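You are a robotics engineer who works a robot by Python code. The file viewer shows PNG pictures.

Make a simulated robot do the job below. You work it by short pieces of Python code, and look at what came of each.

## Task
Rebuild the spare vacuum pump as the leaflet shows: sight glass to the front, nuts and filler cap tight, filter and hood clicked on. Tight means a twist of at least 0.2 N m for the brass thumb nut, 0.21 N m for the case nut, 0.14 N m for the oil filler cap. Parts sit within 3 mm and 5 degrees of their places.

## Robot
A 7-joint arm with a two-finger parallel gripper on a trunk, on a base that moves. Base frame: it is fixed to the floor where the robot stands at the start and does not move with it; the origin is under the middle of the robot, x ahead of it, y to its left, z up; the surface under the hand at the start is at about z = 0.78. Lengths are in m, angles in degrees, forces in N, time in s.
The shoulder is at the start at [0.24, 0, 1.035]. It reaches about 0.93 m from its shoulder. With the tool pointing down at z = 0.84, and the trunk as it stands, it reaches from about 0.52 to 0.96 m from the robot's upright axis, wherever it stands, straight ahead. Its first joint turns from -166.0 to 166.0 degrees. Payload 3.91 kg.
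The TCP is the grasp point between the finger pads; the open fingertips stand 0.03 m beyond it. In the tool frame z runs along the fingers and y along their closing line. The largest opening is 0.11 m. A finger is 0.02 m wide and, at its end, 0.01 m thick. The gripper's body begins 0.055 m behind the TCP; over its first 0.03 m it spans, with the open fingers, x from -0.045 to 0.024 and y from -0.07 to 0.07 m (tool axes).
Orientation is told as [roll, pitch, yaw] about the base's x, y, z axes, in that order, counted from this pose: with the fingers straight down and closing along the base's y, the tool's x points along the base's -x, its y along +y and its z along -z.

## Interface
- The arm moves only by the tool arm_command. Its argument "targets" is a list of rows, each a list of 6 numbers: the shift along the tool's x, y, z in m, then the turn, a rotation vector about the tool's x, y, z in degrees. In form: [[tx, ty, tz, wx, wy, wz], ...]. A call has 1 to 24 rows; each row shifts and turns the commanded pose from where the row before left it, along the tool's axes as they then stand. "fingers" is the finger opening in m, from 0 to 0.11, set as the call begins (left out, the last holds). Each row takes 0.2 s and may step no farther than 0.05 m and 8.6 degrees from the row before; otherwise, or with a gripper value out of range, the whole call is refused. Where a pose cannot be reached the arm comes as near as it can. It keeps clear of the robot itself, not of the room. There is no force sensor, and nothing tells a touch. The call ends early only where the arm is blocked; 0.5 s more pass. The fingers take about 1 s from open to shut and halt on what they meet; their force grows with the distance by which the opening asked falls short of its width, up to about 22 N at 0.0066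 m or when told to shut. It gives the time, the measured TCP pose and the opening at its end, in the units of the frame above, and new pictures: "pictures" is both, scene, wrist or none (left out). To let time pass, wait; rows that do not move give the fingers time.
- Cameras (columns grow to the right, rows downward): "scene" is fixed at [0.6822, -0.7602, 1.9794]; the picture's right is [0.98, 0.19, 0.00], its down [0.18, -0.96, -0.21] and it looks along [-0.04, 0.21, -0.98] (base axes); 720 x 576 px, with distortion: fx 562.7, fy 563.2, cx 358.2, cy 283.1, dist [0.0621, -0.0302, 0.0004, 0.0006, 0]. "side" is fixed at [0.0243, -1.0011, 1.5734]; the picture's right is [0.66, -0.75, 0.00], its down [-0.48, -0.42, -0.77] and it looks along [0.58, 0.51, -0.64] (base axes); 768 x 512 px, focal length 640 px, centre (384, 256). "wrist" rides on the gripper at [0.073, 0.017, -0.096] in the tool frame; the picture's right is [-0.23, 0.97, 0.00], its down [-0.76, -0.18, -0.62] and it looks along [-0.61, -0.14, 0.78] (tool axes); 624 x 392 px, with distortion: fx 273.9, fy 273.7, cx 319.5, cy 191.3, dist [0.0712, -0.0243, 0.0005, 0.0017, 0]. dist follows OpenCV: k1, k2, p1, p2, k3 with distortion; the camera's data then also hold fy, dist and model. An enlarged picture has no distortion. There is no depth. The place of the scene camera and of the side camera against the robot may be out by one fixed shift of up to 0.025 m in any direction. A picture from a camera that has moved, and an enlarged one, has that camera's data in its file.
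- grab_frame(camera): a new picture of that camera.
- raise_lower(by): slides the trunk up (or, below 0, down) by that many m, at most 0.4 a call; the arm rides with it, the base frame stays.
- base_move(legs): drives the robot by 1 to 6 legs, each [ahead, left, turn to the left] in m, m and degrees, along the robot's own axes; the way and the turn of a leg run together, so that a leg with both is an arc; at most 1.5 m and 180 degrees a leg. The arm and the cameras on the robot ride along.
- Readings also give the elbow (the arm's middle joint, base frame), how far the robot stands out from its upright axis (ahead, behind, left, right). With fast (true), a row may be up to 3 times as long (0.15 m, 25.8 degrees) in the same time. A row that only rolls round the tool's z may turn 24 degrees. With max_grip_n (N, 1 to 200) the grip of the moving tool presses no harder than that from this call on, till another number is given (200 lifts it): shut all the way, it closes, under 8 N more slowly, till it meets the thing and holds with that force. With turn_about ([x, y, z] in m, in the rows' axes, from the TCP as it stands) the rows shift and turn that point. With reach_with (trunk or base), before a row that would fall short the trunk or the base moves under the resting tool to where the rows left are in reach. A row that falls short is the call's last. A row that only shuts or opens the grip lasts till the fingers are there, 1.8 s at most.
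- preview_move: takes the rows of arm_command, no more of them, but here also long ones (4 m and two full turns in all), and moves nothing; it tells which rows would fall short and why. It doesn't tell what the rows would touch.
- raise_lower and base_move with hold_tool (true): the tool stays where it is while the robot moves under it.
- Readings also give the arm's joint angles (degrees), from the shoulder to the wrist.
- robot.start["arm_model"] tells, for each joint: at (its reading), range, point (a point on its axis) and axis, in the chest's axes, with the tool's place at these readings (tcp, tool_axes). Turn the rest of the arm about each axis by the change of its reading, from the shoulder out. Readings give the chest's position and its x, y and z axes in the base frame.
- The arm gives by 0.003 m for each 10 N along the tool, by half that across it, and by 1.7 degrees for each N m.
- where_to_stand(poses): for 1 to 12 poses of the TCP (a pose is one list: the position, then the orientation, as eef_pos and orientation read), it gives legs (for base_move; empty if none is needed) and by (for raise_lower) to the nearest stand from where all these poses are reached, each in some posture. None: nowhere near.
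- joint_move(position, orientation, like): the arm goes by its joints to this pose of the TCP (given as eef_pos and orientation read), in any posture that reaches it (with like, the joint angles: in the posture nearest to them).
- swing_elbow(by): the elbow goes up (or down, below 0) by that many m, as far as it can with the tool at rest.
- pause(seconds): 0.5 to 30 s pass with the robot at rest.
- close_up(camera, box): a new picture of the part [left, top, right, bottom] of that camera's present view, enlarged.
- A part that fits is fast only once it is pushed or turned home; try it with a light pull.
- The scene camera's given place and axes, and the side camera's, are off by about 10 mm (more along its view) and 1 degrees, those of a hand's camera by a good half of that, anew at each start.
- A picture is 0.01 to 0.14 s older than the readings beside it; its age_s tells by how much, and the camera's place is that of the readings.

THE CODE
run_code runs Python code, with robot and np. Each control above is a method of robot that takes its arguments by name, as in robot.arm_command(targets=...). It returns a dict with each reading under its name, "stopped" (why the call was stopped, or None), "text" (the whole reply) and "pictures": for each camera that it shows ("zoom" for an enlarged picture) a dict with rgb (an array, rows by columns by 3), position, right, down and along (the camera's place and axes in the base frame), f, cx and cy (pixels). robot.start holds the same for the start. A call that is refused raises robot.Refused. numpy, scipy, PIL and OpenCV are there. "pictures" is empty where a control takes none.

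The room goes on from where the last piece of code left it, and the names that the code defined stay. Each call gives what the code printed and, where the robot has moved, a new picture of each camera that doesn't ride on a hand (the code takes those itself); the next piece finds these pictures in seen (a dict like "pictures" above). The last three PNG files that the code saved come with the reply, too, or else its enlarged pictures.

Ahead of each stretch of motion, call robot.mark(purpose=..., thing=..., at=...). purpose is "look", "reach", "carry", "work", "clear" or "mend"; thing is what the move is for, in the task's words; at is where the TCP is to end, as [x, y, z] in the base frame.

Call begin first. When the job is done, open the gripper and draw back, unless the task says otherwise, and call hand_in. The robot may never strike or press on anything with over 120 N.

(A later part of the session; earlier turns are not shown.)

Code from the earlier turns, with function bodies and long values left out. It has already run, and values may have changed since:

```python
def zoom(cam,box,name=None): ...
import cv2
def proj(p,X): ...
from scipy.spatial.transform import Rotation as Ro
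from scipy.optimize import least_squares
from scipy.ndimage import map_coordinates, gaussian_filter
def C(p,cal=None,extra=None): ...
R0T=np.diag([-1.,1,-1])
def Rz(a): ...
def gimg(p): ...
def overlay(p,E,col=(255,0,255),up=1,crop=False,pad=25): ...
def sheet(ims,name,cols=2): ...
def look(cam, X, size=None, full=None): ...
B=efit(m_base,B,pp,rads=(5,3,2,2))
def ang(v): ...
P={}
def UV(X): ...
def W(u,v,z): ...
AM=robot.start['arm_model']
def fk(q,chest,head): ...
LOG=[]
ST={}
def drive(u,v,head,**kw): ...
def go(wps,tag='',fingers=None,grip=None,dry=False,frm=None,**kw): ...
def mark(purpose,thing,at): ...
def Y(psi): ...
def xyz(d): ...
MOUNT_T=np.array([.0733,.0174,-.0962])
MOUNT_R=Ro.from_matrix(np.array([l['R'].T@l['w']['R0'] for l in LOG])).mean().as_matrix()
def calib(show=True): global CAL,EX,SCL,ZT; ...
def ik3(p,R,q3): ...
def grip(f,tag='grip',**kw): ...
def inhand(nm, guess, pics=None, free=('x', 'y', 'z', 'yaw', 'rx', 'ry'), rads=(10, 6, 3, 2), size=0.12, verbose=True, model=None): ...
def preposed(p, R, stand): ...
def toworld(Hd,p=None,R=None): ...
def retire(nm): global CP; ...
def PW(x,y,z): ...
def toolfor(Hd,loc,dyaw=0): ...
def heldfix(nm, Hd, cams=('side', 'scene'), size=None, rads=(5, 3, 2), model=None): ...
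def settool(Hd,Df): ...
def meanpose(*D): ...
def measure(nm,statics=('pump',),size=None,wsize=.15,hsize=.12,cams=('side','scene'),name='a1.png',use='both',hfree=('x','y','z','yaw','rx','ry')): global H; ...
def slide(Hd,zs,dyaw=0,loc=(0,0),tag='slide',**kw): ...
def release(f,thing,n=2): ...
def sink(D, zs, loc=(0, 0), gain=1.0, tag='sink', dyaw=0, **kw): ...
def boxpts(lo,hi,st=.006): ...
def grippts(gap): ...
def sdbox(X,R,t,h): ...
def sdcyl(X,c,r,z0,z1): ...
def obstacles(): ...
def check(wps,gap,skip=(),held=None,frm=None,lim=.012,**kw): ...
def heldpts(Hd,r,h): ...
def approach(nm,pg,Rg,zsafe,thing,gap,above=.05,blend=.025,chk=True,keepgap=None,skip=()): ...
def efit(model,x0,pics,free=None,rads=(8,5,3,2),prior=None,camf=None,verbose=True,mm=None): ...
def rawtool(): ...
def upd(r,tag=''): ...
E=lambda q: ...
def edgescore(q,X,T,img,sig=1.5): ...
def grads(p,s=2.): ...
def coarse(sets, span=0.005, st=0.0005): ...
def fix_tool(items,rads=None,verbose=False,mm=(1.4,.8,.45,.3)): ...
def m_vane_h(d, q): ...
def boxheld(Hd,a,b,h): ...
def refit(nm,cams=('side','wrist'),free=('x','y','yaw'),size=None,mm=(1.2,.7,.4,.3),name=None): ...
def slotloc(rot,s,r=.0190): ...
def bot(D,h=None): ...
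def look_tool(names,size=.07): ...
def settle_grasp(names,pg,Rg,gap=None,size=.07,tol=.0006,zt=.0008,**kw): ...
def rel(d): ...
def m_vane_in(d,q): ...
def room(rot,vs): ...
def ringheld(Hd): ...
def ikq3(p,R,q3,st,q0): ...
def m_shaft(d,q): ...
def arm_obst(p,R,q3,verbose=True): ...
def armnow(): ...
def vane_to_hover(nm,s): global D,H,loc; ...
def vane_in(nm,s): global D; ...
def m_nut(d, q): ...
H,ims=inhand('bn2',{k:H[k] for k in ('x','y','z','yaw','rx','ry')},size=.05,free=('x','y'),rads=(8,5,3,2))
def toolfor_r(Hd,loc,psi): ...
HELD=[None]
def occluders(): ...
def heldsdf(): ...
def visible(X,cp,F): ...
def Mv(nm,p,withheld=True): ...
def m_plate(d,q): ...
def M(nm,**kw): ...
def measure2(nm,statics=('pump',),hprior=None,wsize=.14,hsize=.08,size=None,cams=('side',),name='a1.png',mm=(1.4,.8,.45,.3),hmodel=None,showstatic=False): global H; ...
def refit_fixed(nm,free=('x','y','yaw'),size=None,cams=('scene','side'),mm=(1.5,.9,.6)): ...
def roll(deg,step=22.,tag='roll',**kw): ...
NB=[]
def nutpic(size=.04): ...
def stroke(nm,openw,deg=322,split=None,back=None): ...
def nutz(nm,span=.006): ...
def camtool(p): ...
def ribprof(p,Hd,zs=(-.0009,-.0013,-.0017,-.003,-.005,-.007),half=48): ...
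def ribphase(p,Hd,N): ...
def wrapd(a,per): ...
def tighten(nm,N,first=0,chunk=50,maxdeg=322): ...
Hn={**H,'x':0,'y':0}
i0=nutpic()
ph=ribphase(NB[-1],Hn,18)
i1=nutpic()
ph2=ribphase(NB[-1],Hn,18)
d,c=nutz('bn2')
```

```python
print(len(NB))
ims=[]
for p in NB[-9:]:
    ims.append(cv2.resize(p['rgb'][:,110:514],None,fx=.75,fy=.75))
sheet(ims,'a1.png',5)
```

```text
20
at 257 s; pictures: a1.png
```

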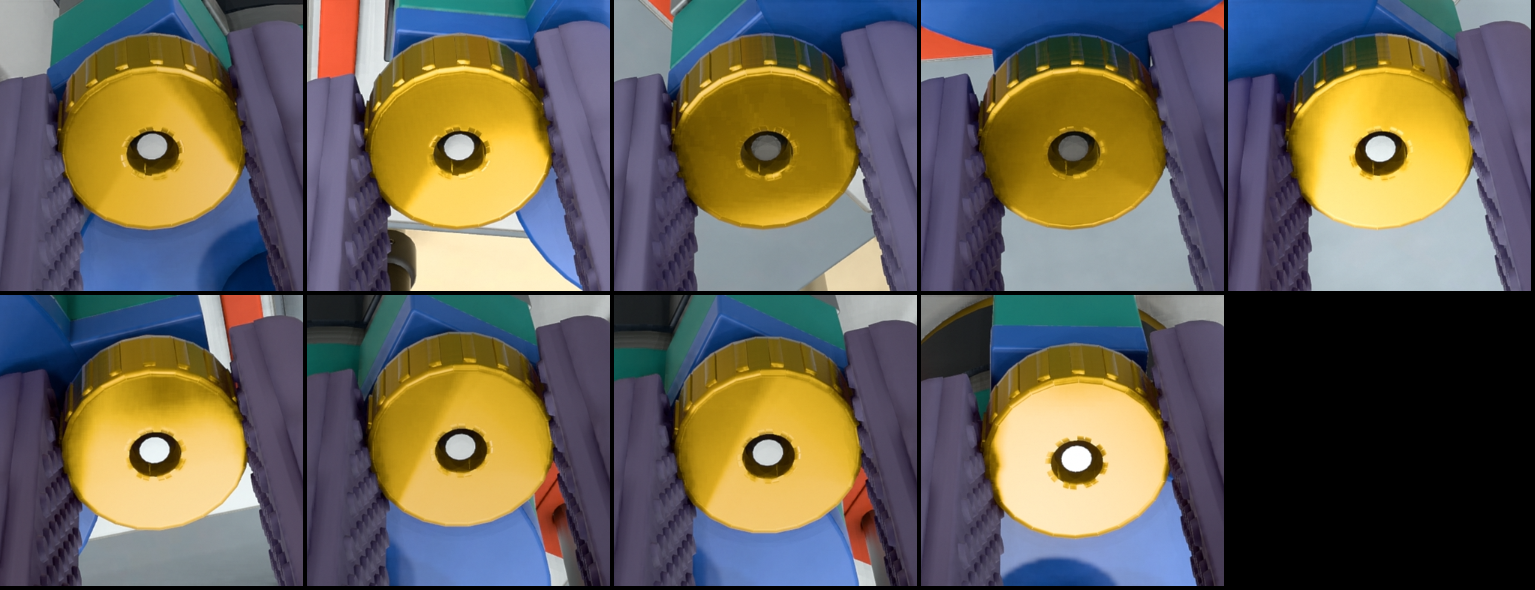

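```python
ims=[]
for p in NB[-8:]:
    a=p['rgb'][140:280,240:390].astype(float); a=(255*(a/255)**.6).astype(np.uint8)
    ims.append(cv2.resize(a,None,fx=2.5,fy=2.5,interpolation=cv2.INTER_CUBIC))
sheet(ims,'a1.png',4)
```

```text
at 257 s; pictures: a1.png
```

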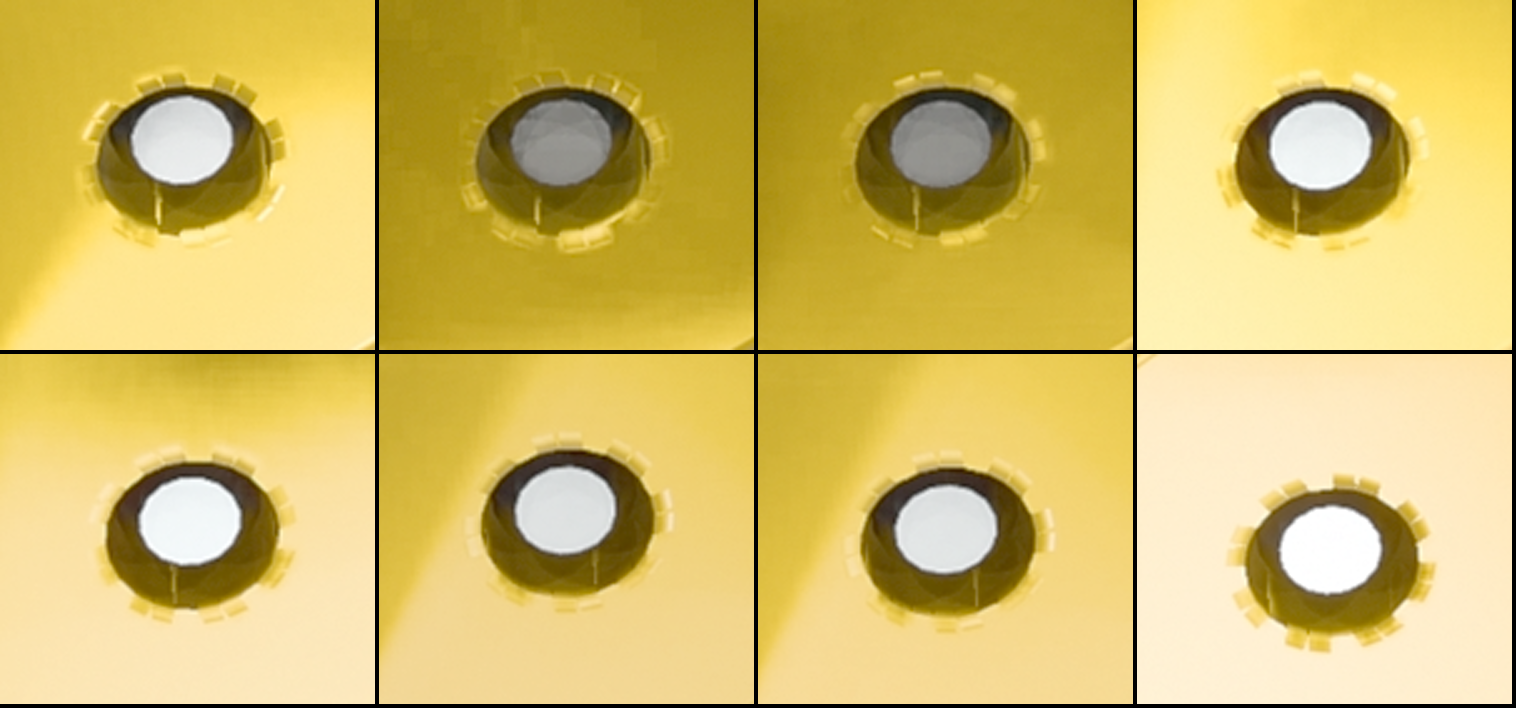

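```python
a=zoom('side',[385,190,513,275]); b=zoom('side',[415,222,543,307]); c=zoom('side',[460,265,588,350]); d=zoom('side',[490,230,618,315])
sheet([a['rgb'],b['rgb'],c['rgb'],d['rgb']],'a1.png',2)
```

```text
at 257 s; pictures: a1.png
```

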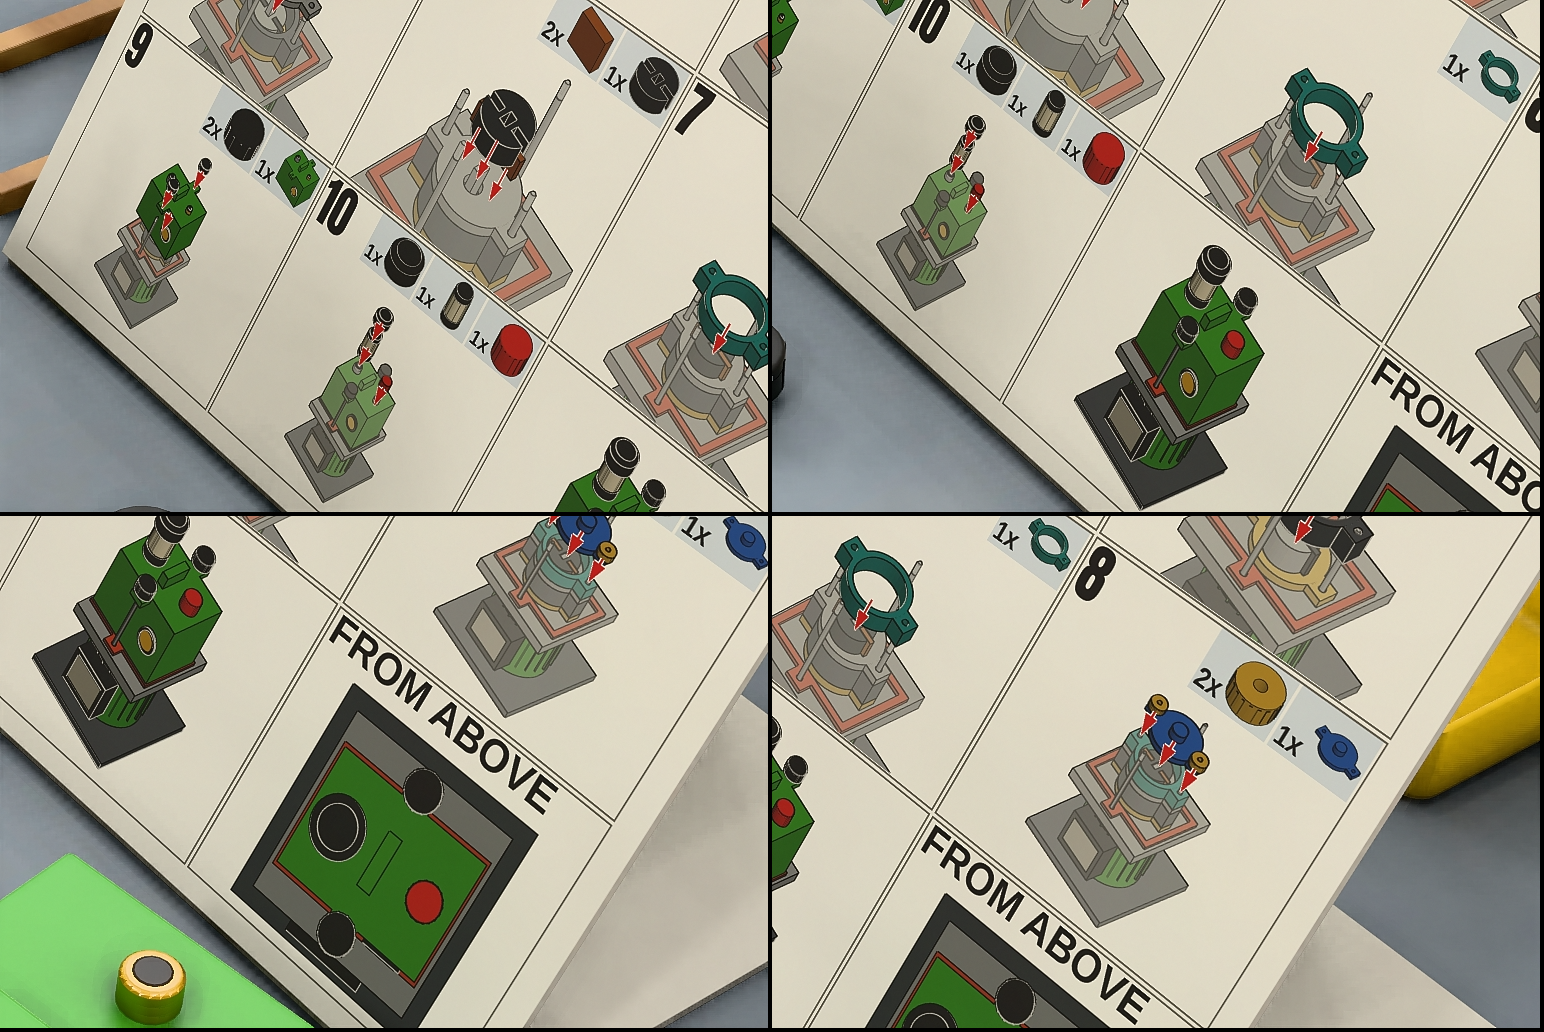

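```python
P['bn2']={**P['bn2'],'x':PW(0,.046,0)[0],'y':PW(0,.046,0)[1],'z':B['z']+.0816,'h':.0136}
print([j['range'] for j in AM['joints']] if 'joints' in AM else AM.keys())
def ikS(p,R,q3,stand,dz=0,q0=None):
    h=stand[2]; ch=W(stand[0],stand[1],1.1677+dz)+Rz(h)@[.142,0,0]; q0=np.array(ST['joint angles']) if q0 is None else q0
    def f(q):
        a,b,pts=fk(q,ch,h); return np.r_[(a-p)*1000,Ro.from_matrix(b@R.T).as_rotvec()*300,q[2]-q3]
    r=least_squares(f,q0); q=r.x; pts=fk(q,ch,h)[2]; out={}
    X=np.vstack([pts[1]+(pts[3]-pts[1])*np.linspace(0,1,30)[:,None],pts[3]+(pts[5]-pts[3])*np.linspace(0,1,30)[:,None]])
    for k,g in obstacles().items():
        d=g(X).min()
        if d<.1: out[k]=round(float(d),3)
    return q.round(0),round(float(np.linalg.norm(pts[5]-pts[1])),3),round(r.cost,2),out,UV(pts[3]).round(2)
T={k:np.array([P[k]['x'],P[k]['y'],.813]) for k in ('bn1','kn1','kn2','red','hood')}
T['filt']=np.array([P['filt']['x'],P['filt']['y'],.84]); T['case']=np.array([P['case']['x'],P['case']['y'],.903])
T.update(sR=PW(0,-.046,.101),sF=PW(-.058,0,.13),caseup=PW(0,0,.25),filtup=PW(0,.04,.19))
for stand,dz in (((.07,-.2,-15.7),0),((.07,-.22,-15.7),0),((.05,-.25,-15.7),0)):
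    print(stand,dz)
    for k,p in T.items(): print('  ',k,*ikS(p,Y(0),75,stand,dz))
```

```text
dict_keys(['at', 'range', 'point', 'axis', 'slides', 'tcp', 'tool_axes'])
(0.07, -0.2, -15.7) 0
   bn1 [ 12.  70.  75.  48. 115.  87. 106.] 0.686 0.0 {'studF': 0.088, 'studR': 0.08, 'teal': 0.097, 'blue': 0.09} [ 0.64 -0.3   1.05]
   kn1 [-43.  46.  75. 101. 132. 109. 120.] 0.512 0.0 {'pumpplate': 0.069, 'studF': 0.096, 'studB': 0.021, 'studL': 0.024, 'studR': 0.094, 'shaft': 0.064, 'teal': 0.021, 'black': 0.043, 'grey': 0.036, 'brass': 0.067, 'blue': 0.015, 'rot2': 0.047, 'vk1': 0.061, 'vk2': 0.088, 'vb1': 0.046, 'vb2': 0.074, 'bn2': 0.014, 'rot1': 0.063} [ 0.53 -0.04  0.93]
   kn2 [-59.  63.  75.  69. 120.  93. 159.] 0.632 0.0 {} [0.51 0.06 1.01]
   red [ 24.  77.  75.  11. 108.  75. 129.] 0.723 1172.52 {'leaflet': 0.056} [ 0.62 -0.38  1.1 ]
   hood [ -8.  31.  75. 116. 145. 120.  80.] 0.442 0.0 {'pumpplate': 0.051, 'pumpfoot': 0.092, 'studF': 0.076, 'black': 0.098, 'brass': 0.097} [ 0.51 -0.21  0.86]
   filt [-57.  71.  75.  55. 114.  91. 169.] 0.671 0.0 {} [0.53 0.07 1.06]
   case [-10.  63.  75. 100. 115. 108.  82.] 0.517 0.0 {'studF': 0.048, 'studB': 0.058, 'studL': 0.036, 'studR': 0.058, 'shaft': 0.067, 'teal': 0.056, 'black': 0.082, 'grey': 0.074, 'blue': 0.048, 'rot2': 0.06, 'vk1': 0.084, 'vk2': 0.095, 'vb1': 0.059, 'vb2': 0.069, 'bn2': 0.034, 'rot1': 0.085} [ 0.64 -0.18  1.01]
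   sR [-52.  71.  75. 134.  94. 113.  85.] 0.345 0.0 {} [0.55 0.05 1.06]
   sF [-66.  86.  75. 144.  80. 102.  85.] 0.287 0.0 {} [0.49 0.12 1.15]
   caseup [-76. 135.  75. 127.  45.  74. 114.] 0.384 0.0 {} [0.4  0.03 1.43]
   filtup [-73. 107.  75. 132.  67.  89. 103.] 0.359 0.0 {} [0.44 0.12 1.28]
(0.07, -0.22, -15.7) 0
   bn1 [  8.  68.  75.  53. 116.  88. 106.] 0.675 0.0 {'studF': 0.083, 'studR': 0.071, 'teal': 0.089, 'blue': 0.081, 'vb2': 0.099} [ 0.64 -0.3   1.04]
   kn1 [-46.  46.  75. 102. 133. 109. 122.] 0.509 0.0 {'pumpplate': 0.065, 'studF': 0.088, 'studB': 0.017, 'studL': 0.017, 'studR': 0.089, 'shaft': 0.058, 'teal': 0.017, 'black': 0.04, 'grey': 0.033, 'brass': 0.064, 'blue': 0.01, 'rot2': 0.041, 'vk1': 0.056, 'vk2': 0.082, 'vb1': 0.039, 'vb2': 0.068, 'bn2': 0.007, 'rot1': 0.057} [ 0.52 -0.05  0.92]
   kn2 [-60.  64.  75.  67. 119.  92. 161.] 0.64 0.0 {} [0.51 0.05 1.02]
   red [ 23.  77.  75.  11. 108.  76. 130.] 0.723 816.5 {'leaflet': 0.051} [ 0.62 -0.39  1.1 ]
   hood [-11.  27.  75. 119. 148. 122.  84.] 0.427 0.0 {'pumpplate': 0.067, 'pumpfoot': 0.096, 'studF': 0.099} [ 0.49 -0.22  0.85]
   filt [-57.  72.  75.  51. 114.  89. 173.] 0.681 0.0 {} [0.53 0.05 1.06]
   case [-13.  62.  75. 103. 116. 109.  83.] 0.505 0.0 {'studF': 0.04, 'studB': 0.061, 'studL': 0.031, 'studR': 0.051, 'shaft': 0.059, 'teal': 0.048, 'black': 0.074, 'grey': 0.066, 'blue': 0.041, 'rot2': 0.053, 'vk1': 0.077, 'vk2': 0.088, 'vb1': 0.051, 'vb2': 0.062, 'bn2': 0.027, 'rot1': 0.077} [ 0.63 -0.18  1.  ]
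   sR [-55.  71.  75. 135.  93. 114.  88.] 0.342 0.0 {} [0.54 0.04 1.06]
   sF [-70.  86.  75. 145.  80. 102.  89.] 0.286 0.0 {} [0.47 0.11 1.15]
   caseup [-80. 136.  75. 127.  45.  73. 118.] 0.384 0.0 {} [0.39 0.02 1.43]
   filtup [-76. 107.  75. 131.  68.  90. 107.] 0.361 0.0 {} [0.43 0.1  1.28]
(0.05, -0.25, -15.7) 0
   bn1 [  5.  68.  75.  53. 116.  88. 109.] 0.676 0.0 {'studF': 0.094, 'studR': 0.08, 'teal': 0.094, 'blue': 0.087} [ 0.63 -0.31  1.04]
   kn1 [-47.  49.  75.  98. 131. 106. 126.] 0.527 0.0 {'pumpplate': 0.069, 'studF': 0.076, 'studB': 0.011, 'studL': 0.006, 'studR': 0.082, 'shaft': 0.052, 'teal': 0.02, 'black': 0.044, 'grey': 0.037, 'brass': 0.07, 'blue': 0.012, 'rot2': 0.037, 'vk1': 0.055, 'vk2': 0.079, 'vb1': 0.034, 'vb2': 0.062, 'bn2': -0.001, 'rot1': 0.057} [ 0.5  -0.07  0.94]
   kn2 [-55.  68.  75.  55. 116.  89. 167.] 0.671 0.0 {} [0.51 0.01 1.04]
   red [ 20.  77.  75.  11. 108.  76. 133.] 0.723 955.43 {'leaflet': 0.055} [ 0.61 -0.4   1.1 ]
   hood [-18.  25.  75. 121. 151. 124.  91.] 0.418 0.0 {'pumpplate': 0.094} [ 0.45 -0.23  0.84]
   filt [-48.  76.  75.  30. 110.  85. 183.] 0.714 0.0 {} [ 0.55 -0.01  1.09]
   case [-17.  62.  75. 103. 116. 109.  87.] 0.505 0.0 {'studF': 0.027, 'studB': 0.081, 'studL': 0.047, 'studR': 0.052, 'shaft': 0.061, 'teal': 0.05, 'black': 0.075, 'grey': 0.068, 'blue': 0.042, 'rot2': 0.054, 'vk1': 0.081, 'vk2': 0.088, 'vb1': 0.058, 'vb2': 0.063, 'bn2': 0.039, 'rot1': 0.078} [ 0.61 -0.19  1.  ]
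   sR [-59.  72.  75. 132.  94. 113.  95.] 0.359 0.0 {} [0.5  0.03 1.06]
   sF [-74.  84.  75. 141.  82. 104.  97.] 0.307 0.0 {} [0.42 0.08 1.14]
   caseup [-78. 125.  75. 124.  53.  82. 116.] 0.402 0.0 {} [0.39 0.02 1.38]
   filtup [-77. 103.  75. 127.  71.  94. 112.] 0.383 0.0 {} [0.4  0.08 1.26]
at 257 s; pictures: none, as the robot has not moved
```

```python
last=None
for L in LOG:
    if L['tag'] in ('grip','drive') or L['tag'].startswith('to ') or 'elbow' in L['tag']:
        b=L['robot x, y, heading']
        print(L['time_s'],L['tag'],'base',UV([b[0],b[1],0])[:2].round(2),b[2],'chz',L['chest position'][2],'tcp',UV(L['p']).round(2),'q',np.round(L['joint angles']).astype(int),'el',UV(L['elbow']).round(2))
```

```text
4.9 drive base [ 0.29 -0.19] -11.8 chz 1.1636 tcp [ 0.73 -0.37  1.22] q [-23 110  52 126  50 105  64] el [ 0.84 -0.04  1.31]
10.4 elbow base [ 0.29 -0.19] -11.8 chz 1.1643 tcp [ 1.14 -0.2   0.97] q [-13 123 146  74  33  59  66] el [ 0.84 -0.1   1.34]
12.6 elbow base [ 0.29 -0.19] -11.8 chz 1.1652 tcp [ 1.14 -0.2   0.87] q [-13 112 146  72  42  52  63] el [ 0.86 -0.09  1.27]
20.7 drive base [ 0.07 -0.2 ] -15.4 chz 1.1661 tcp [ 0.65 -0.22  1.06] q [-65 102  77 133  72  91  66] el [0.49 0.11 1.25]
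29.7 to gasket base [ 0.07 -0.2 ] -15.4 chz 1.1661 tcp [ 0.92 -0.05  1.1 ] q [-47 100  82  67  84 101 159] el [0.58 0.04 1.23]
31.6 drive base [ 0.27 -0.2 ] -15.9 chz 1.1665 tcp [ 1.12 -0.05  1.1 ] q [-47 100  82  67  84 101 159] el [0.78 0.04 1.23]
43.4 drive base [ 0.07 -0.2 ] -15.4 chz 1.1638 tcp [ 0.65 -0.26  1.06] q [-60 108  80 132  70  85  17] el [0.51 0.08 1.28]
52.6 to rot1 base [ 0.07 -0.2 ] -15.5 chz 1.1635 tcp [ 0.71 -0.38  0.91] q [-32  99 103 116  88  75  -9] el [ 0.63 -0.04  1.21]
66.9 to vk1 base [ 0.07 -0.2 ] -15.5 chz 1.1621 tcp [ 0.58 -0.36  0.87] q [-34  99 110 137  99  70 -13] el [ 0.63 -0.03  1.21]
69.7 grip base [ 0.07 -0.2 ] -15.5 chz 1.1621 tcp [ 0.58 -0.36  0.83] q [-32  96 116 135 104  68 -14] el [ 0.64 -0.04  1.18]
79.9 to vk2 base [ 0.07 -0.2 ] -15.5 chz 1.1647 tcp [ 0.58 -0.41  0.86] q [-23  99 112 132  98  68 -17] el [ 0.66 -0.09  1.2 ]
82.1 grip base [ 0.07 -0.2 ] -15.5 chz 1.1647 tcp [ 0.58 -0.41  0.83] q [-22  96 116 130 102  67 -18] el [ 0.66 -0.09  1.19]
94.5 to black base [ 0.07 -0.2 ] -15.5 chz 1.1634 tcp [ 0.75 -0.01  0.92] q [-77  82  91 108  97  92 165] el [0.42 0.14 1.12]
97.3 grip base [ 0.07 -0.2 ] -15.5 chz 1.1632 tcp [ 0.75 -0.01  0.82] q [-77  76 100 105 106  85 166] el [0.42 0.13 1.07]
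110.9 to grey base [ 0.07 -0.2 ] -15.5 chz 1.1618 tcp [ 0.95 -0.39  1.11] q [ -8 104  89  48  81 100 114] el [ 0.67 -0.19  1.25]
113.2 drive base [ 0.3  -0.29] -20.1 chz 1.1618 tcp [ 1.16 -0.55  1.11] q [ -8 104  89  48  81 100 114] el [ 0.89 -0.32  1.25]
116.6 elbow base [ 0.3  -0.29] -20.1 chz 1.1635 tcp [ 1.16 -0.55  0.9 ] q [  0 106 140  54  43  64 121] el [ 0.88 -0.35  1.24]
119.1 grip base [ 0.3  -0.29] -20.1 chz 1.1609 tcp [ 1.16 -0.55  0.81] q [ -3  92 126  48  63  65 117] el [ 0.9  -0.34  1.15]
126.6 drive base [ 0.08 -0.04] -15.4 chz 1.1613 tcp [ 0.65 -0.22  1.06] q [-37 104  80 127  73  89 134] el [0.62 0.14 1.25]
136.3 to rot2 base [ 0.08 -0.04] -15.4 chz 1.1612 tcp [0.99 0.12 0.88] q [-37  88 100  48  85  81 115] el [0.63 0.15 1.14]
139.2 grip base [ 0.08 -0.04] -15.4 chz 1.1612 tcp [0.99 0.12 0.82] q [-34  82 102  43  86  76 117] el [0.64 0.14 1.1 ]
151.1 to vb1 base [ 0.08 -0.04] -15.4 chz 1.1613 tcp [ 0.54 -0.36  0.87] q [ -2  98 109 124  94  70 -30] el [ 0.68 -0.05  1.2 ]
153.6 grip base [ 0.08 -0.04] -15.4 chz 1.1613 tcp [ 0.54 -0.36  0.83] q [ -1  95 114 122  99  68 -31] el [ 0.68 -0.06  1.18]
163.4 to vb2 base [ 0.08 -0.04] -15.4 chz 1.1611 tcp [ 0.55 -0.41  0.85] q [  4  93 109 115  95  72 -29] el [ 0.68 -0.1   1.17]
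165.6 grip base [ 0.08 -0.04] -15.4 chz 1.161 tcp [ 0.54 -0.41  0.83] q [  5  91 111 114  97  70 -29] el [ 0.68 -0.1   1.16]
175.5 to teal base [ 0.08 -0.04] -15.4 chz 1.1605 tcp [ 0.58 -0.02  0.86] q [-78  84 109 146 109  84  33] el [0.43 0.31 1.11]
178.9 grip base [ 0.08 -0.04] -15.4 chz 1.1583 tcp [ 0.58 -0.02  0.81] q [-78  82 117 143 117  81  35] el [0.42 0.3  1.09]
190.0 to blue base [ 0.08 -0.04] -15.4 chz 1.1609 tcp [0.98 0.01 0.88] q [-36  81  89  57  90  83 137] el [0.63 0.14 1.11]
192.7 grip base [ 0.08 -0.04] -15.4 chz 1.161 tcp [0.98 0.   0.83] q [-34  78  91  55  92  79 138] el [0.63 0.13 1.08]
205.3 to bn2 base [ 0.08 -0.04] -15.4 chz 1.1614 tcp [ 0.77 -0.12  0.85] q [-41  97 111 110  91  68 -88] el [0.61 0.17 1.19]
207.6 grip base [ 0.08 -0.04] -15.4 chz 1.1614 tcp [ 0.78 -0.12  0.81] q [-40  94 115 108  94  65 -88] el [0.62 0.17 1.17]
224.1 grip base [ 0.08 -0.04] -15.4 chz 1.1626 tcp [ 0.65 -0.18  1.  ] q [ -44  107   90  132   78   79 -156] el [0.6  0.18 1.26]
232.4 grip base [ 0.08 -0.04] -15.4 chz 1.1608 tcp [ 0.65 -0.18  1.  ] q [ -44  106   90  132   78   79 -156] el [0.6  0.18 1.26]
241.2 grip base [ 0.08 -0.04] -15.4 chz 1.167 tcp [ 0.65 -0.18  1.  ] q [ -43  102   89  132   80   83 -157] el [0.6  0.18 1.24]
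250.0 grip base [ 0.08 -0.04] -15.4 chz 1.1642 tcp [ 0.65 -0.18  1.  ] q [ -44  102   88  132   80   83 -157] el [0.6  0.18 1.24]
at 257 s; pictures: none, as the robot has not moved
```

```python
HELD[0]=None
print({k:round(float(v),4) for k,v in P['bn1'].items()})
pg=np.array([P['bn1']['x'],P['bn1']['y'],P['bn1']['z']+.0193])
print('fingertips above table',pg[2]-.03-ZT)
for psi in range(-90,240,20):
    q=ikS(pg,Y(psi),100,(.07,-.21,-15.7))[0]
    print(psi,'q7',q[6],end=' '); check([(pg,Y(psi))],.04,frm=(pg+[0,0,.15],Y(psi)),skip=('bn1',),lim=.04)
pp=[look(c,xyz(P['bn1']),.05) for c in ('scene','side')]
sheet([overlay(C(p),M('bn1')) for p in pp],'a1.png',2)
```

```text
{'x': 0.6656, 'y': -0.7989, 'z': 0.7927, 'yaw': 0.0, 'R': 0.0126, 'h': 0.0098, 'rh': 0.0034, 'ch': 0.0005}
fingertips above table 0.0032164711302361537
-90 q7 193.0 near: {'leaflet': (13.0, 0.88), 'case': (28.1, 0.94)}
-70 q7 173.0 near: {'leaflet': (5.7, 0.94), 'case': (30.9, 0.94)}
-50 q7 153.0 near: {'leaflet': (8.6, 0.94), 'case': (19.9, 0.94)}
-30 q7 133.0 near: {'leaflet': (4.0, 0.94), 'case': (16.9, 0.94), 'handle': (34.9, 0.94)}
-10 q7 113.0 near: {'leaflet': (15.2, 0.94), 'case': (27.4, 0.94), 'handle': (30.4, 0.94)}
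10 q7 93.0 near: {'leaflet': (16.6, 0.94), 'case': (24.1, 0.94)}
30 q7 73.0 near: {'leaflet': (23.1, 0.94), 'case': (18.7, 0.94)}
50 q7 53.0 near: {'leaflet': (21.4, 0.94), 'case': (22.3, 0.94)}
70 q7 33.0 near: {'leaflet': (17.2, 0.94), 'case': (17.4, 0.94)}
90 q7 373.0 near: {'leaflet': (13.0, 0.88), 'case': (28.1, 0.94)}
110 q7 353.0 near: {'leaflet': (5.7, 0.94), 'case': (30.1, 0.94)}
130 q7 333.0 near: {'leaflet': (8.6, 0.94), 'case': (36.3, 0.94)}
150 q7 313.0 near: {'leaflet': (4.0, 0.94), 'case': (35.4, 0.94)}
170 q7 293.0 near: {'leaflet': (15.2, 0.94), 'case': (29.3, 0.94)}
190 q7 273.0 near: {'leaflet': (4.6, 0.5), 'case': (24.1, 0.94)}
210 q7 253.0 near: {'leaflet': (-2.9, 0.94), 'case': (18.7, 0.94)}
230 q7 233.0 near: {'leaflet': (-3.0, 0.81), 'case': (22.3, 0.94)}
at 257 s; pictures: a1.png
```

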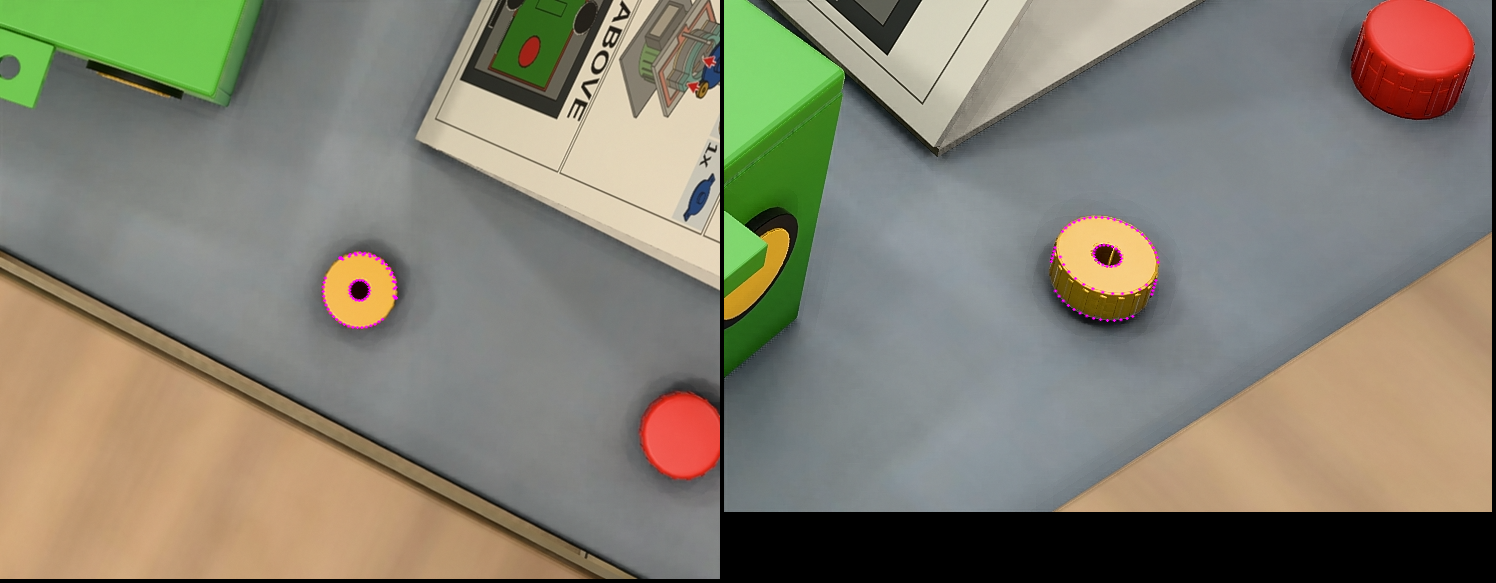

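```python
release(.036,'brass thumb nut'); HELD[0]=None
SB=(.07,-.21,-15.7); Rg=Y(45); pg=np.array([P['bn1']['x'],P['bn1']['y'],P['bn1']['z']+.0193])
pa,Ra=preposed(np.array([pg[0],pg[1],1.03]),Rg,SB); print(UV(pa))
p0=ST['p'].copy()
wp=[(np.array([p0[0],p0[1],1.085]),ST['R'],.03),(pa+[0,0,.03],Ra)]
m=check(wp,.036,skip=('bn2',),lim=.03)
go(wp,dry=True)
```

```text
t=258.0 p=[0.575, -0.3466, 0.9975] uv=[ 0.647 -0.178  0.998] o=[-0.3, 0.3, -92.0] gap=0.0356 q=[-42.2, 87.2, 82.4, 132.3, 86.7, 97.7, 166.3] elbow=[0.61  0.177 1.155] stop=None
[ 0.869 -0.418  1.03 ]
near: {'studL': (13.1, 0.0), 'teal': (20.4, 0.0), 'blue': (12.4, 0.0), 'rot2': (22.9, 0.0), 'vb1': (22.7, 0.0)}
22 rows: every row is in reach
at 258 s; pictures: scene, side
```

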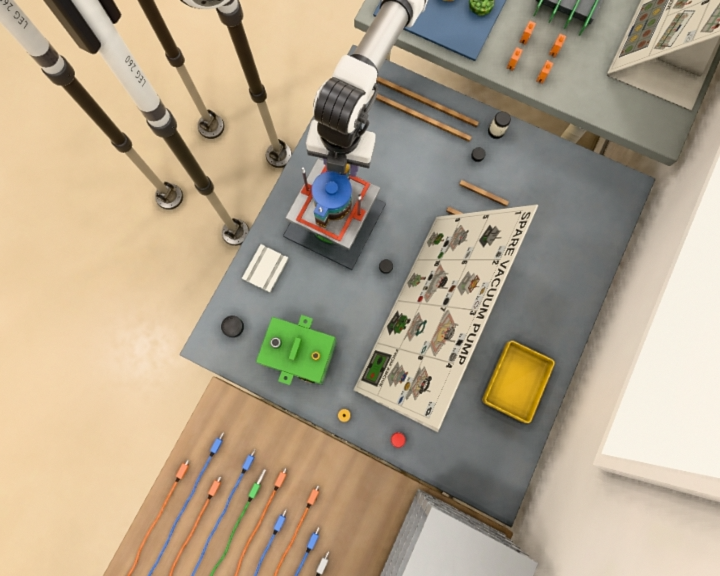

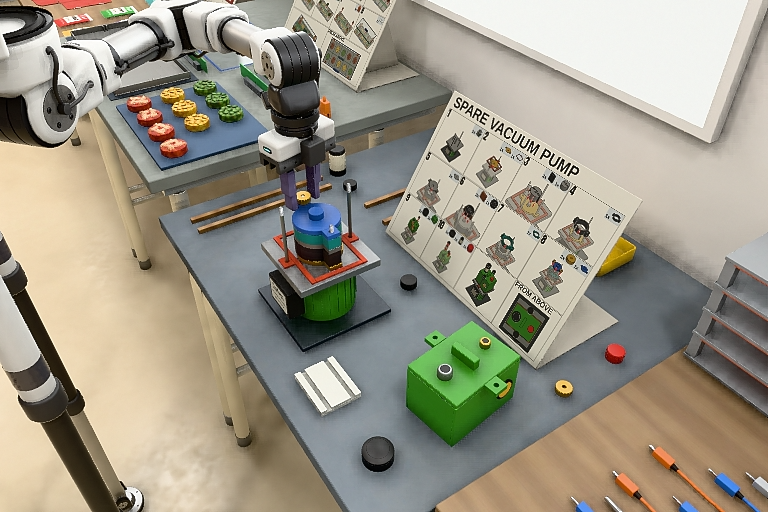

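```python
mark('reach','brass thumb nut',pg)
go(wp,'to bn1',fingers=.04,w=42)
drive(*SB); armnow()
wp=[(pg+[0,0,.04],Rg)]
check(wp,.04,skip=('bn1',),lim=.03); go([(pg,Rg)],dry=True)
```

```text
20 rows
t=262.6 p=[0.7242, -0.6367, 1.0614] uv=[ 0.869 -0.417  1.061] o=[-0.2, 0.4, 45.6] gap=0.0395 q=[7.0, 102.6, 95.4, 55.0, 76.5, 92.6, 57.2] elbow=[ 0.669 -0.113  1.24 ] stop=None
t=264.9 p=[0.6689, -0.7968, 1.0615] uv=[ 0.86  -0.586  1.062] o=[-0.3, 0.3, 45.5] gap=0.0395 q=[7.0, 102.7, 95.4, 55.1, 76.5, 92.5, 57.2] elbow=[ 0.659 -0.286  1.242] stop=None
base [ 0.072 -0.206  0.   ] -15.5 chest [0.1492, -0.258, 1.1647] [-0.679, 0.003] [0.846, 0.34, 0.34, 0.46]
arm axis now near: {}
near: {}
8 rows: every row is in reach
at 265 s; pictures: scene, side
```

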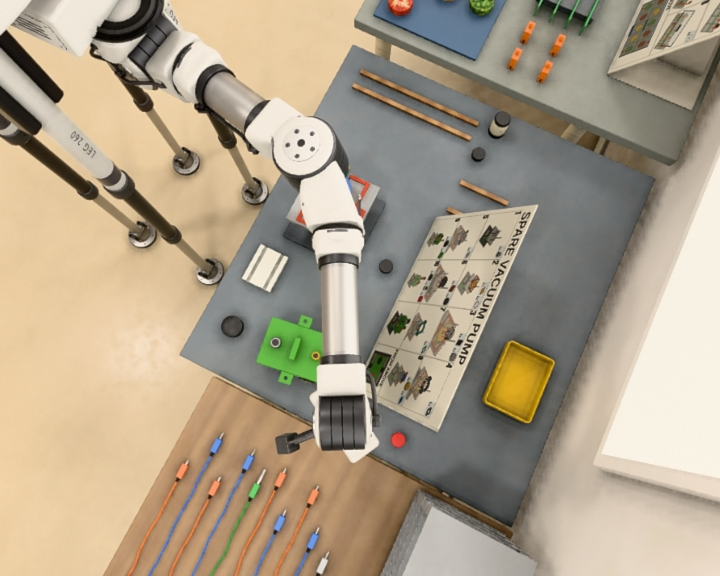

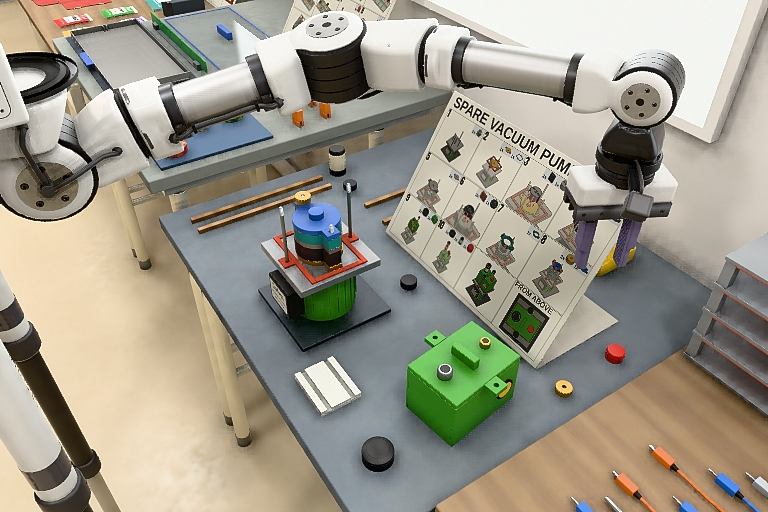

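```python
go([(pg+[0,0,.035],Rg)],'to bn1'); armnow()
ims=look_tool(['bn1'],.06); sheet(ims+[ST['w']['rgb']],'a1.png',2); print(rel(P['bn1']))
```

```text
7 rows
t=266.8 p=[0.6645, -0.7976, 0.844] uv=[ 0.856 -0.588  0.844] o=[-0.1, 0.2, 45.0] gap=0.0395 q=[8.0, 86.1, 103.8, 55.0, 85.2, 76.2, 56.6] elbow=[ 0.663 -0.293  1.13 ] stop=None
arm axis now near: {}
fit [(56, 78, 0.57)] {'cx': -0.00024, 'cy': -0.00267, 'cz': 0.00091, 'rz_': -0.04}
tool [ 0.6654 -0.7983  0.8453] rpy [-0.16  0.26 45.04] minus reading [ 0.4 -1.6  1.1]
{'x': np.float64(-7.694145194073595e-05), 'y': np.float64(-0.0003998219030090788), 'z': np.float64(-0.052655299087542455), 'yaw': -45.038832976205306, 'R': 0.012582057889400549, 'h': 0.009787169137314056, 'rh': 0.0033913306565571933, 'ch': 0.0005, 'rx': np.float64(0.1578280483435605), 'ry': np.float64(-0.2632997411076751)}
at 267 s; pictures: scene, side, a1.png
```

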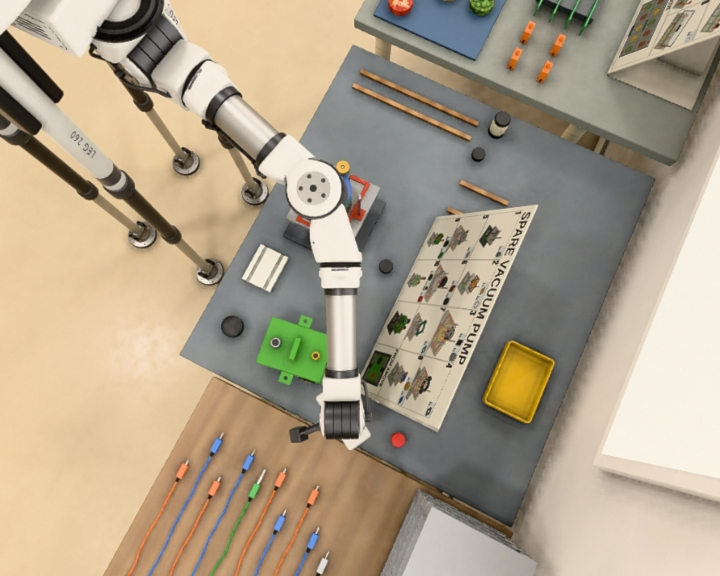

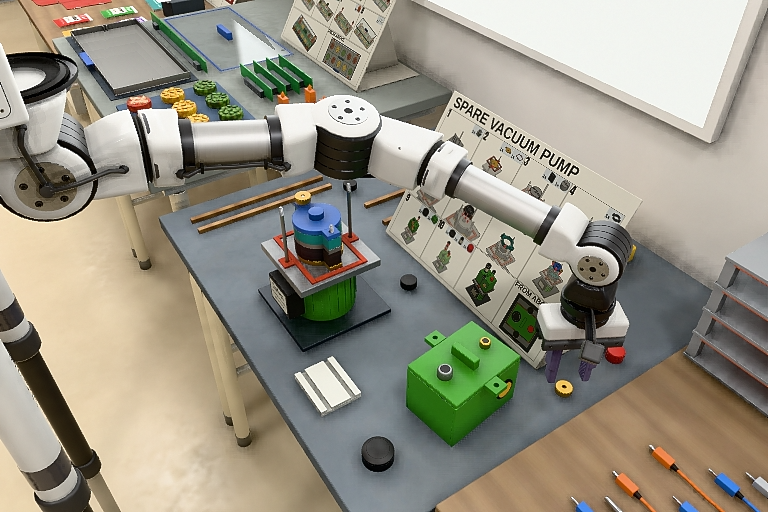

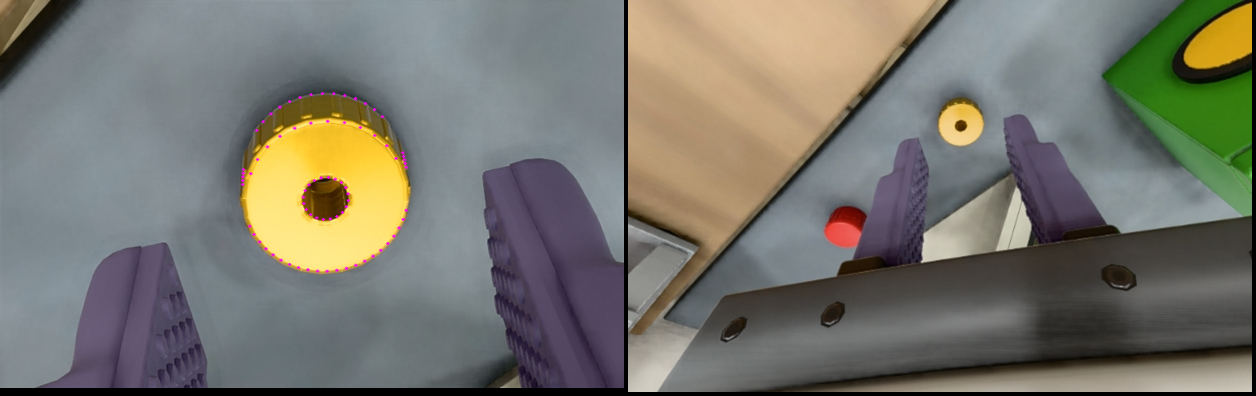

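```python
ims=settle_grasp(['bn1'],pg+[0,0,.0005],Rg,size=.05)
grip(0.0)
g=rel(P['bn1']); g.update(yaw=0,rx=0,ry=0,y=0)
H,im2=inhand('bn1',g,size=.045,free=('x','y','z')); HELD[0]='bn1'
print({k:round(float(v),4) for k,v in H.items()}); sheet(ims+im2,'a1.png',2)
```

```text
4 rows
t=268.4 p=[0.6657, -0.7997, 0.8155] uv=[ 0.857 -0.59   0.816] o=[0.2, -0.1, 45.0] gap=0.0395 q=[10.0, 83.3, 104.7, 51.0, 85.9, 74.7, 58.2] elbow=[ 0.657 -0.302  1.111] stop=None
fit [(69, 78, 0.34)] {'cx': 0.00093, 'cy': -0.00117, 'cz': -0.00168, 'rz_': -0.04}
tool [ 0.6664 -0.7997  0.813 ] rpy [ 0.22  0.01 45.04] minus reading [ 0.9 -0.6 -2. ]
error in tool axes [-0.05  1.13  0.58]
t=268.8 p=[0.6646, -0.7989, 0.8138] uv=[ 0.856 -0.589  0.814] o=[0.2, -0.1, 45.0] gap=0.0395 q=[9.8, 83.4, 104.7, 51.4, 85.9, 74.6, 58.0] elbow=[ 0.661 -0.298  1.114] stop=None
fit [(65, 78, 0.31)] {'cx': 0.00058, 'cy': -0.00052, 'cz': -0.00209, 'rz_': 0.02}
tool [ 0.666  -0.7991  0.8129] rpy [ 0.23 -0.01 44.98] minus reading [ 1.  -0.3 -1.4]
t=269.6 p=[0.6645, -0.7989, 0.8138] uv=[ 0.856 -0.589  0.814] o=[0.0, -0.3, 45.0] gap=0.0236 q=[9.8, 83.5, 104.9, 51.7, 86.1, 74.5, 57.7] elbow=[ 0.661 -0.298  1.114] stop=None
fit [(63, 78, 0.22)] {'x': -0.00019, 'y': 5e-05, 'z': -0.02035}
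{'x': -0.0002, 'y': 0.0001, 'z': -0.0204, 'yaw': 0.0, 'R': 0.0126, 'h': 0.0098, 'rh': 0.0034, 'ch': 0.0005, 'rx': 0.0, 'ry': 0.0}
at 270 s; pictures: scene, side, a1.png
```

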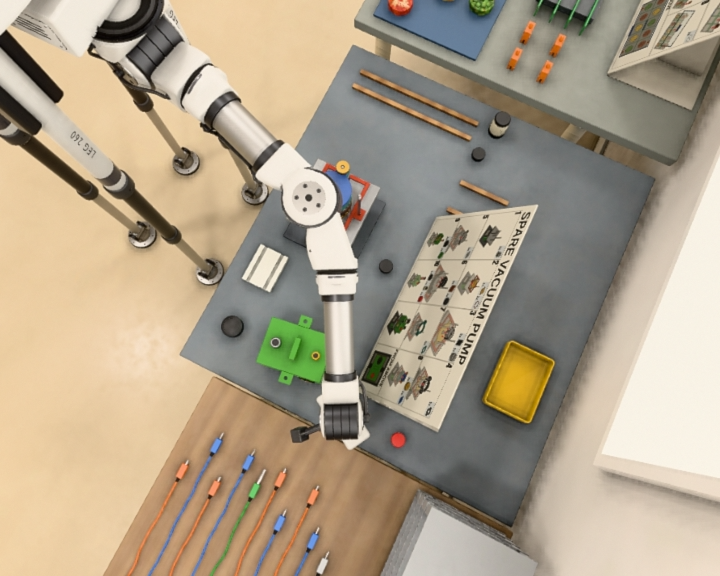

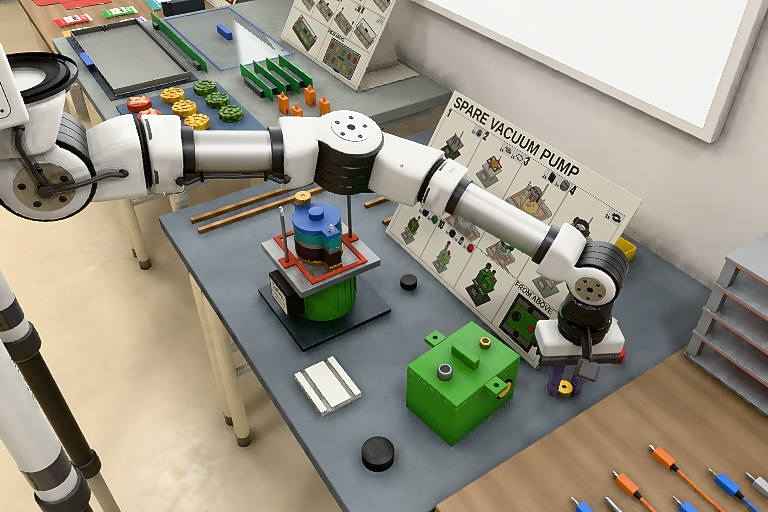

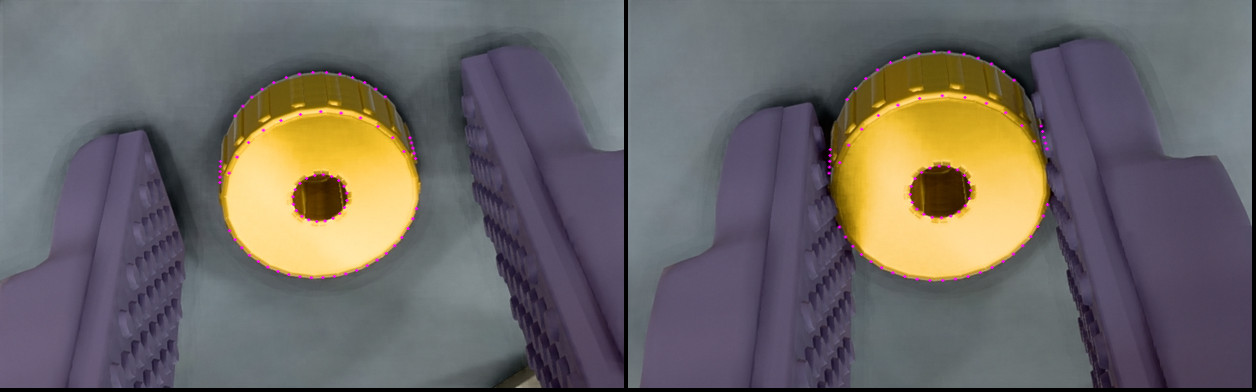

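```python
loc=(0,-.046)
pt,Rt=toolfor_r(H,(*loc,.099),0); q,_=ik3(pt,Rt,88); print(q.round(0))
psi=q[6]+157; print(psi)
pt,Rt=toolfor_r(H,(*loc,.099),psi); p0=ST['p'].copy()
w1=np.array([p0[0],p0[1],1.03]); w2=pt+[0,0,.04]; mid=(w1+w2)/2
wp=[(p0+[0,0,.10],Y(50),.02),(w1,Y(95),.06),(w2,Rt,.03),(pt,None)]
check(wp,.024,skip=('bn1',),held=heldpts(H,.0126,.0136),lim=.03); go(wp,dry=True,w=42)
```

```text
[-58. 110.  88. 134.  74.  78.  90.]
247.17809995961449
near: {'studR': (12.6, 0.99), 'leaflet': (28.0, 0.0), 'teal': (29.4, 0.99), 'blue': (21.4, 0.99), 'case': (23.4, 0.0), 'held-studR': (10.7, 0.99), 'held-teal': (25.4, 0.99), 'held-blue': (17.4, 0.99), 'held-rot2': (27.6, 0.99), 'held-vb2': (26.5, 0.99)}
28 rows: every row is in reach
at 270 s; pictures: scene, side
```

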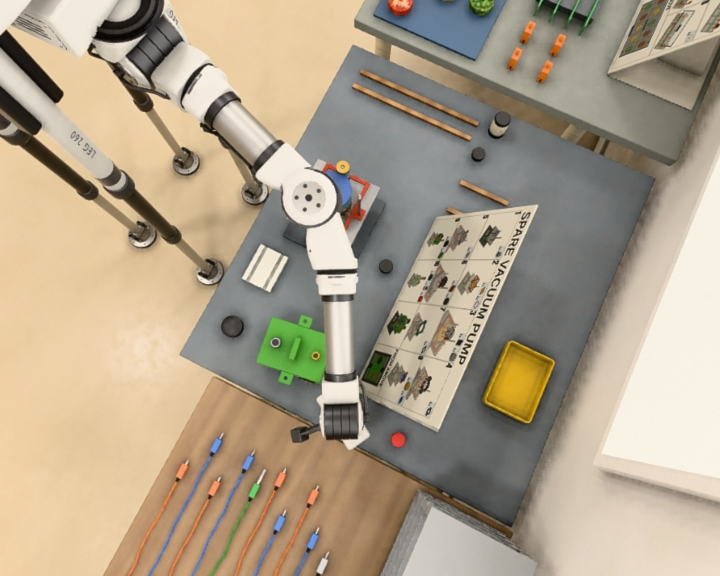

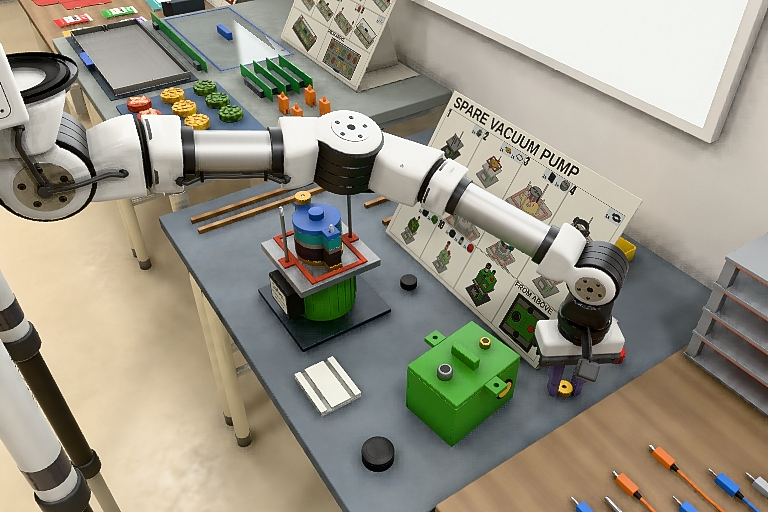

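```python
retire('bn1'); P['bn1']={**P['bn1'],'x':0.,'y':2.,'z':0.}
mark('carry','brass thumb nut',toolfor_r(H,(*loc,.086),psi)[0])
wp[-1]=(pt+[0,0,.001],None)
go(wp,'carry bn1',w=42,vend=.05,dend=.01)
D=measure2('bn1',statics=('pump','blue'),hprior=dict(x=.0005,y=.0003,z=.001),hsize=.045,showstatic=True)
```

```text
29 rows
t=276.3 p=[0.5524, -0.4345, 1.0184] uv=[ 0.649 -0.269  1.018] o=[0.0, 0.0, -113.1] gap=0.0236 q=[-58.6, 108.6, 87.0, 134.1, 74.5, 79.2, -157.0] elbow=[0.521 0.062 1.282] stop=None
tool [ 0.5528 -0.4347  1.0185] rpy [   0.04    0.06 -113.22] minus reading [ 1.2 -0.3  0.3]
fit [(32, 99, 0.53), (59, 95, 0.2), (51, 72, 0.64), (54, 69, 0.57)] {'cx': 0.00227, 'cy': -0.00051, 'cz': 0.00033, 'rz_': -0.12, 'x': 0.00038, 'y': -0.0, 'z': -0.02129}
held: mm [  1.17 -46.47 100.29] dyaw 82.34 tilt 0.04 -0.06
at 276 s; pictures: scene, side, a1.png
```

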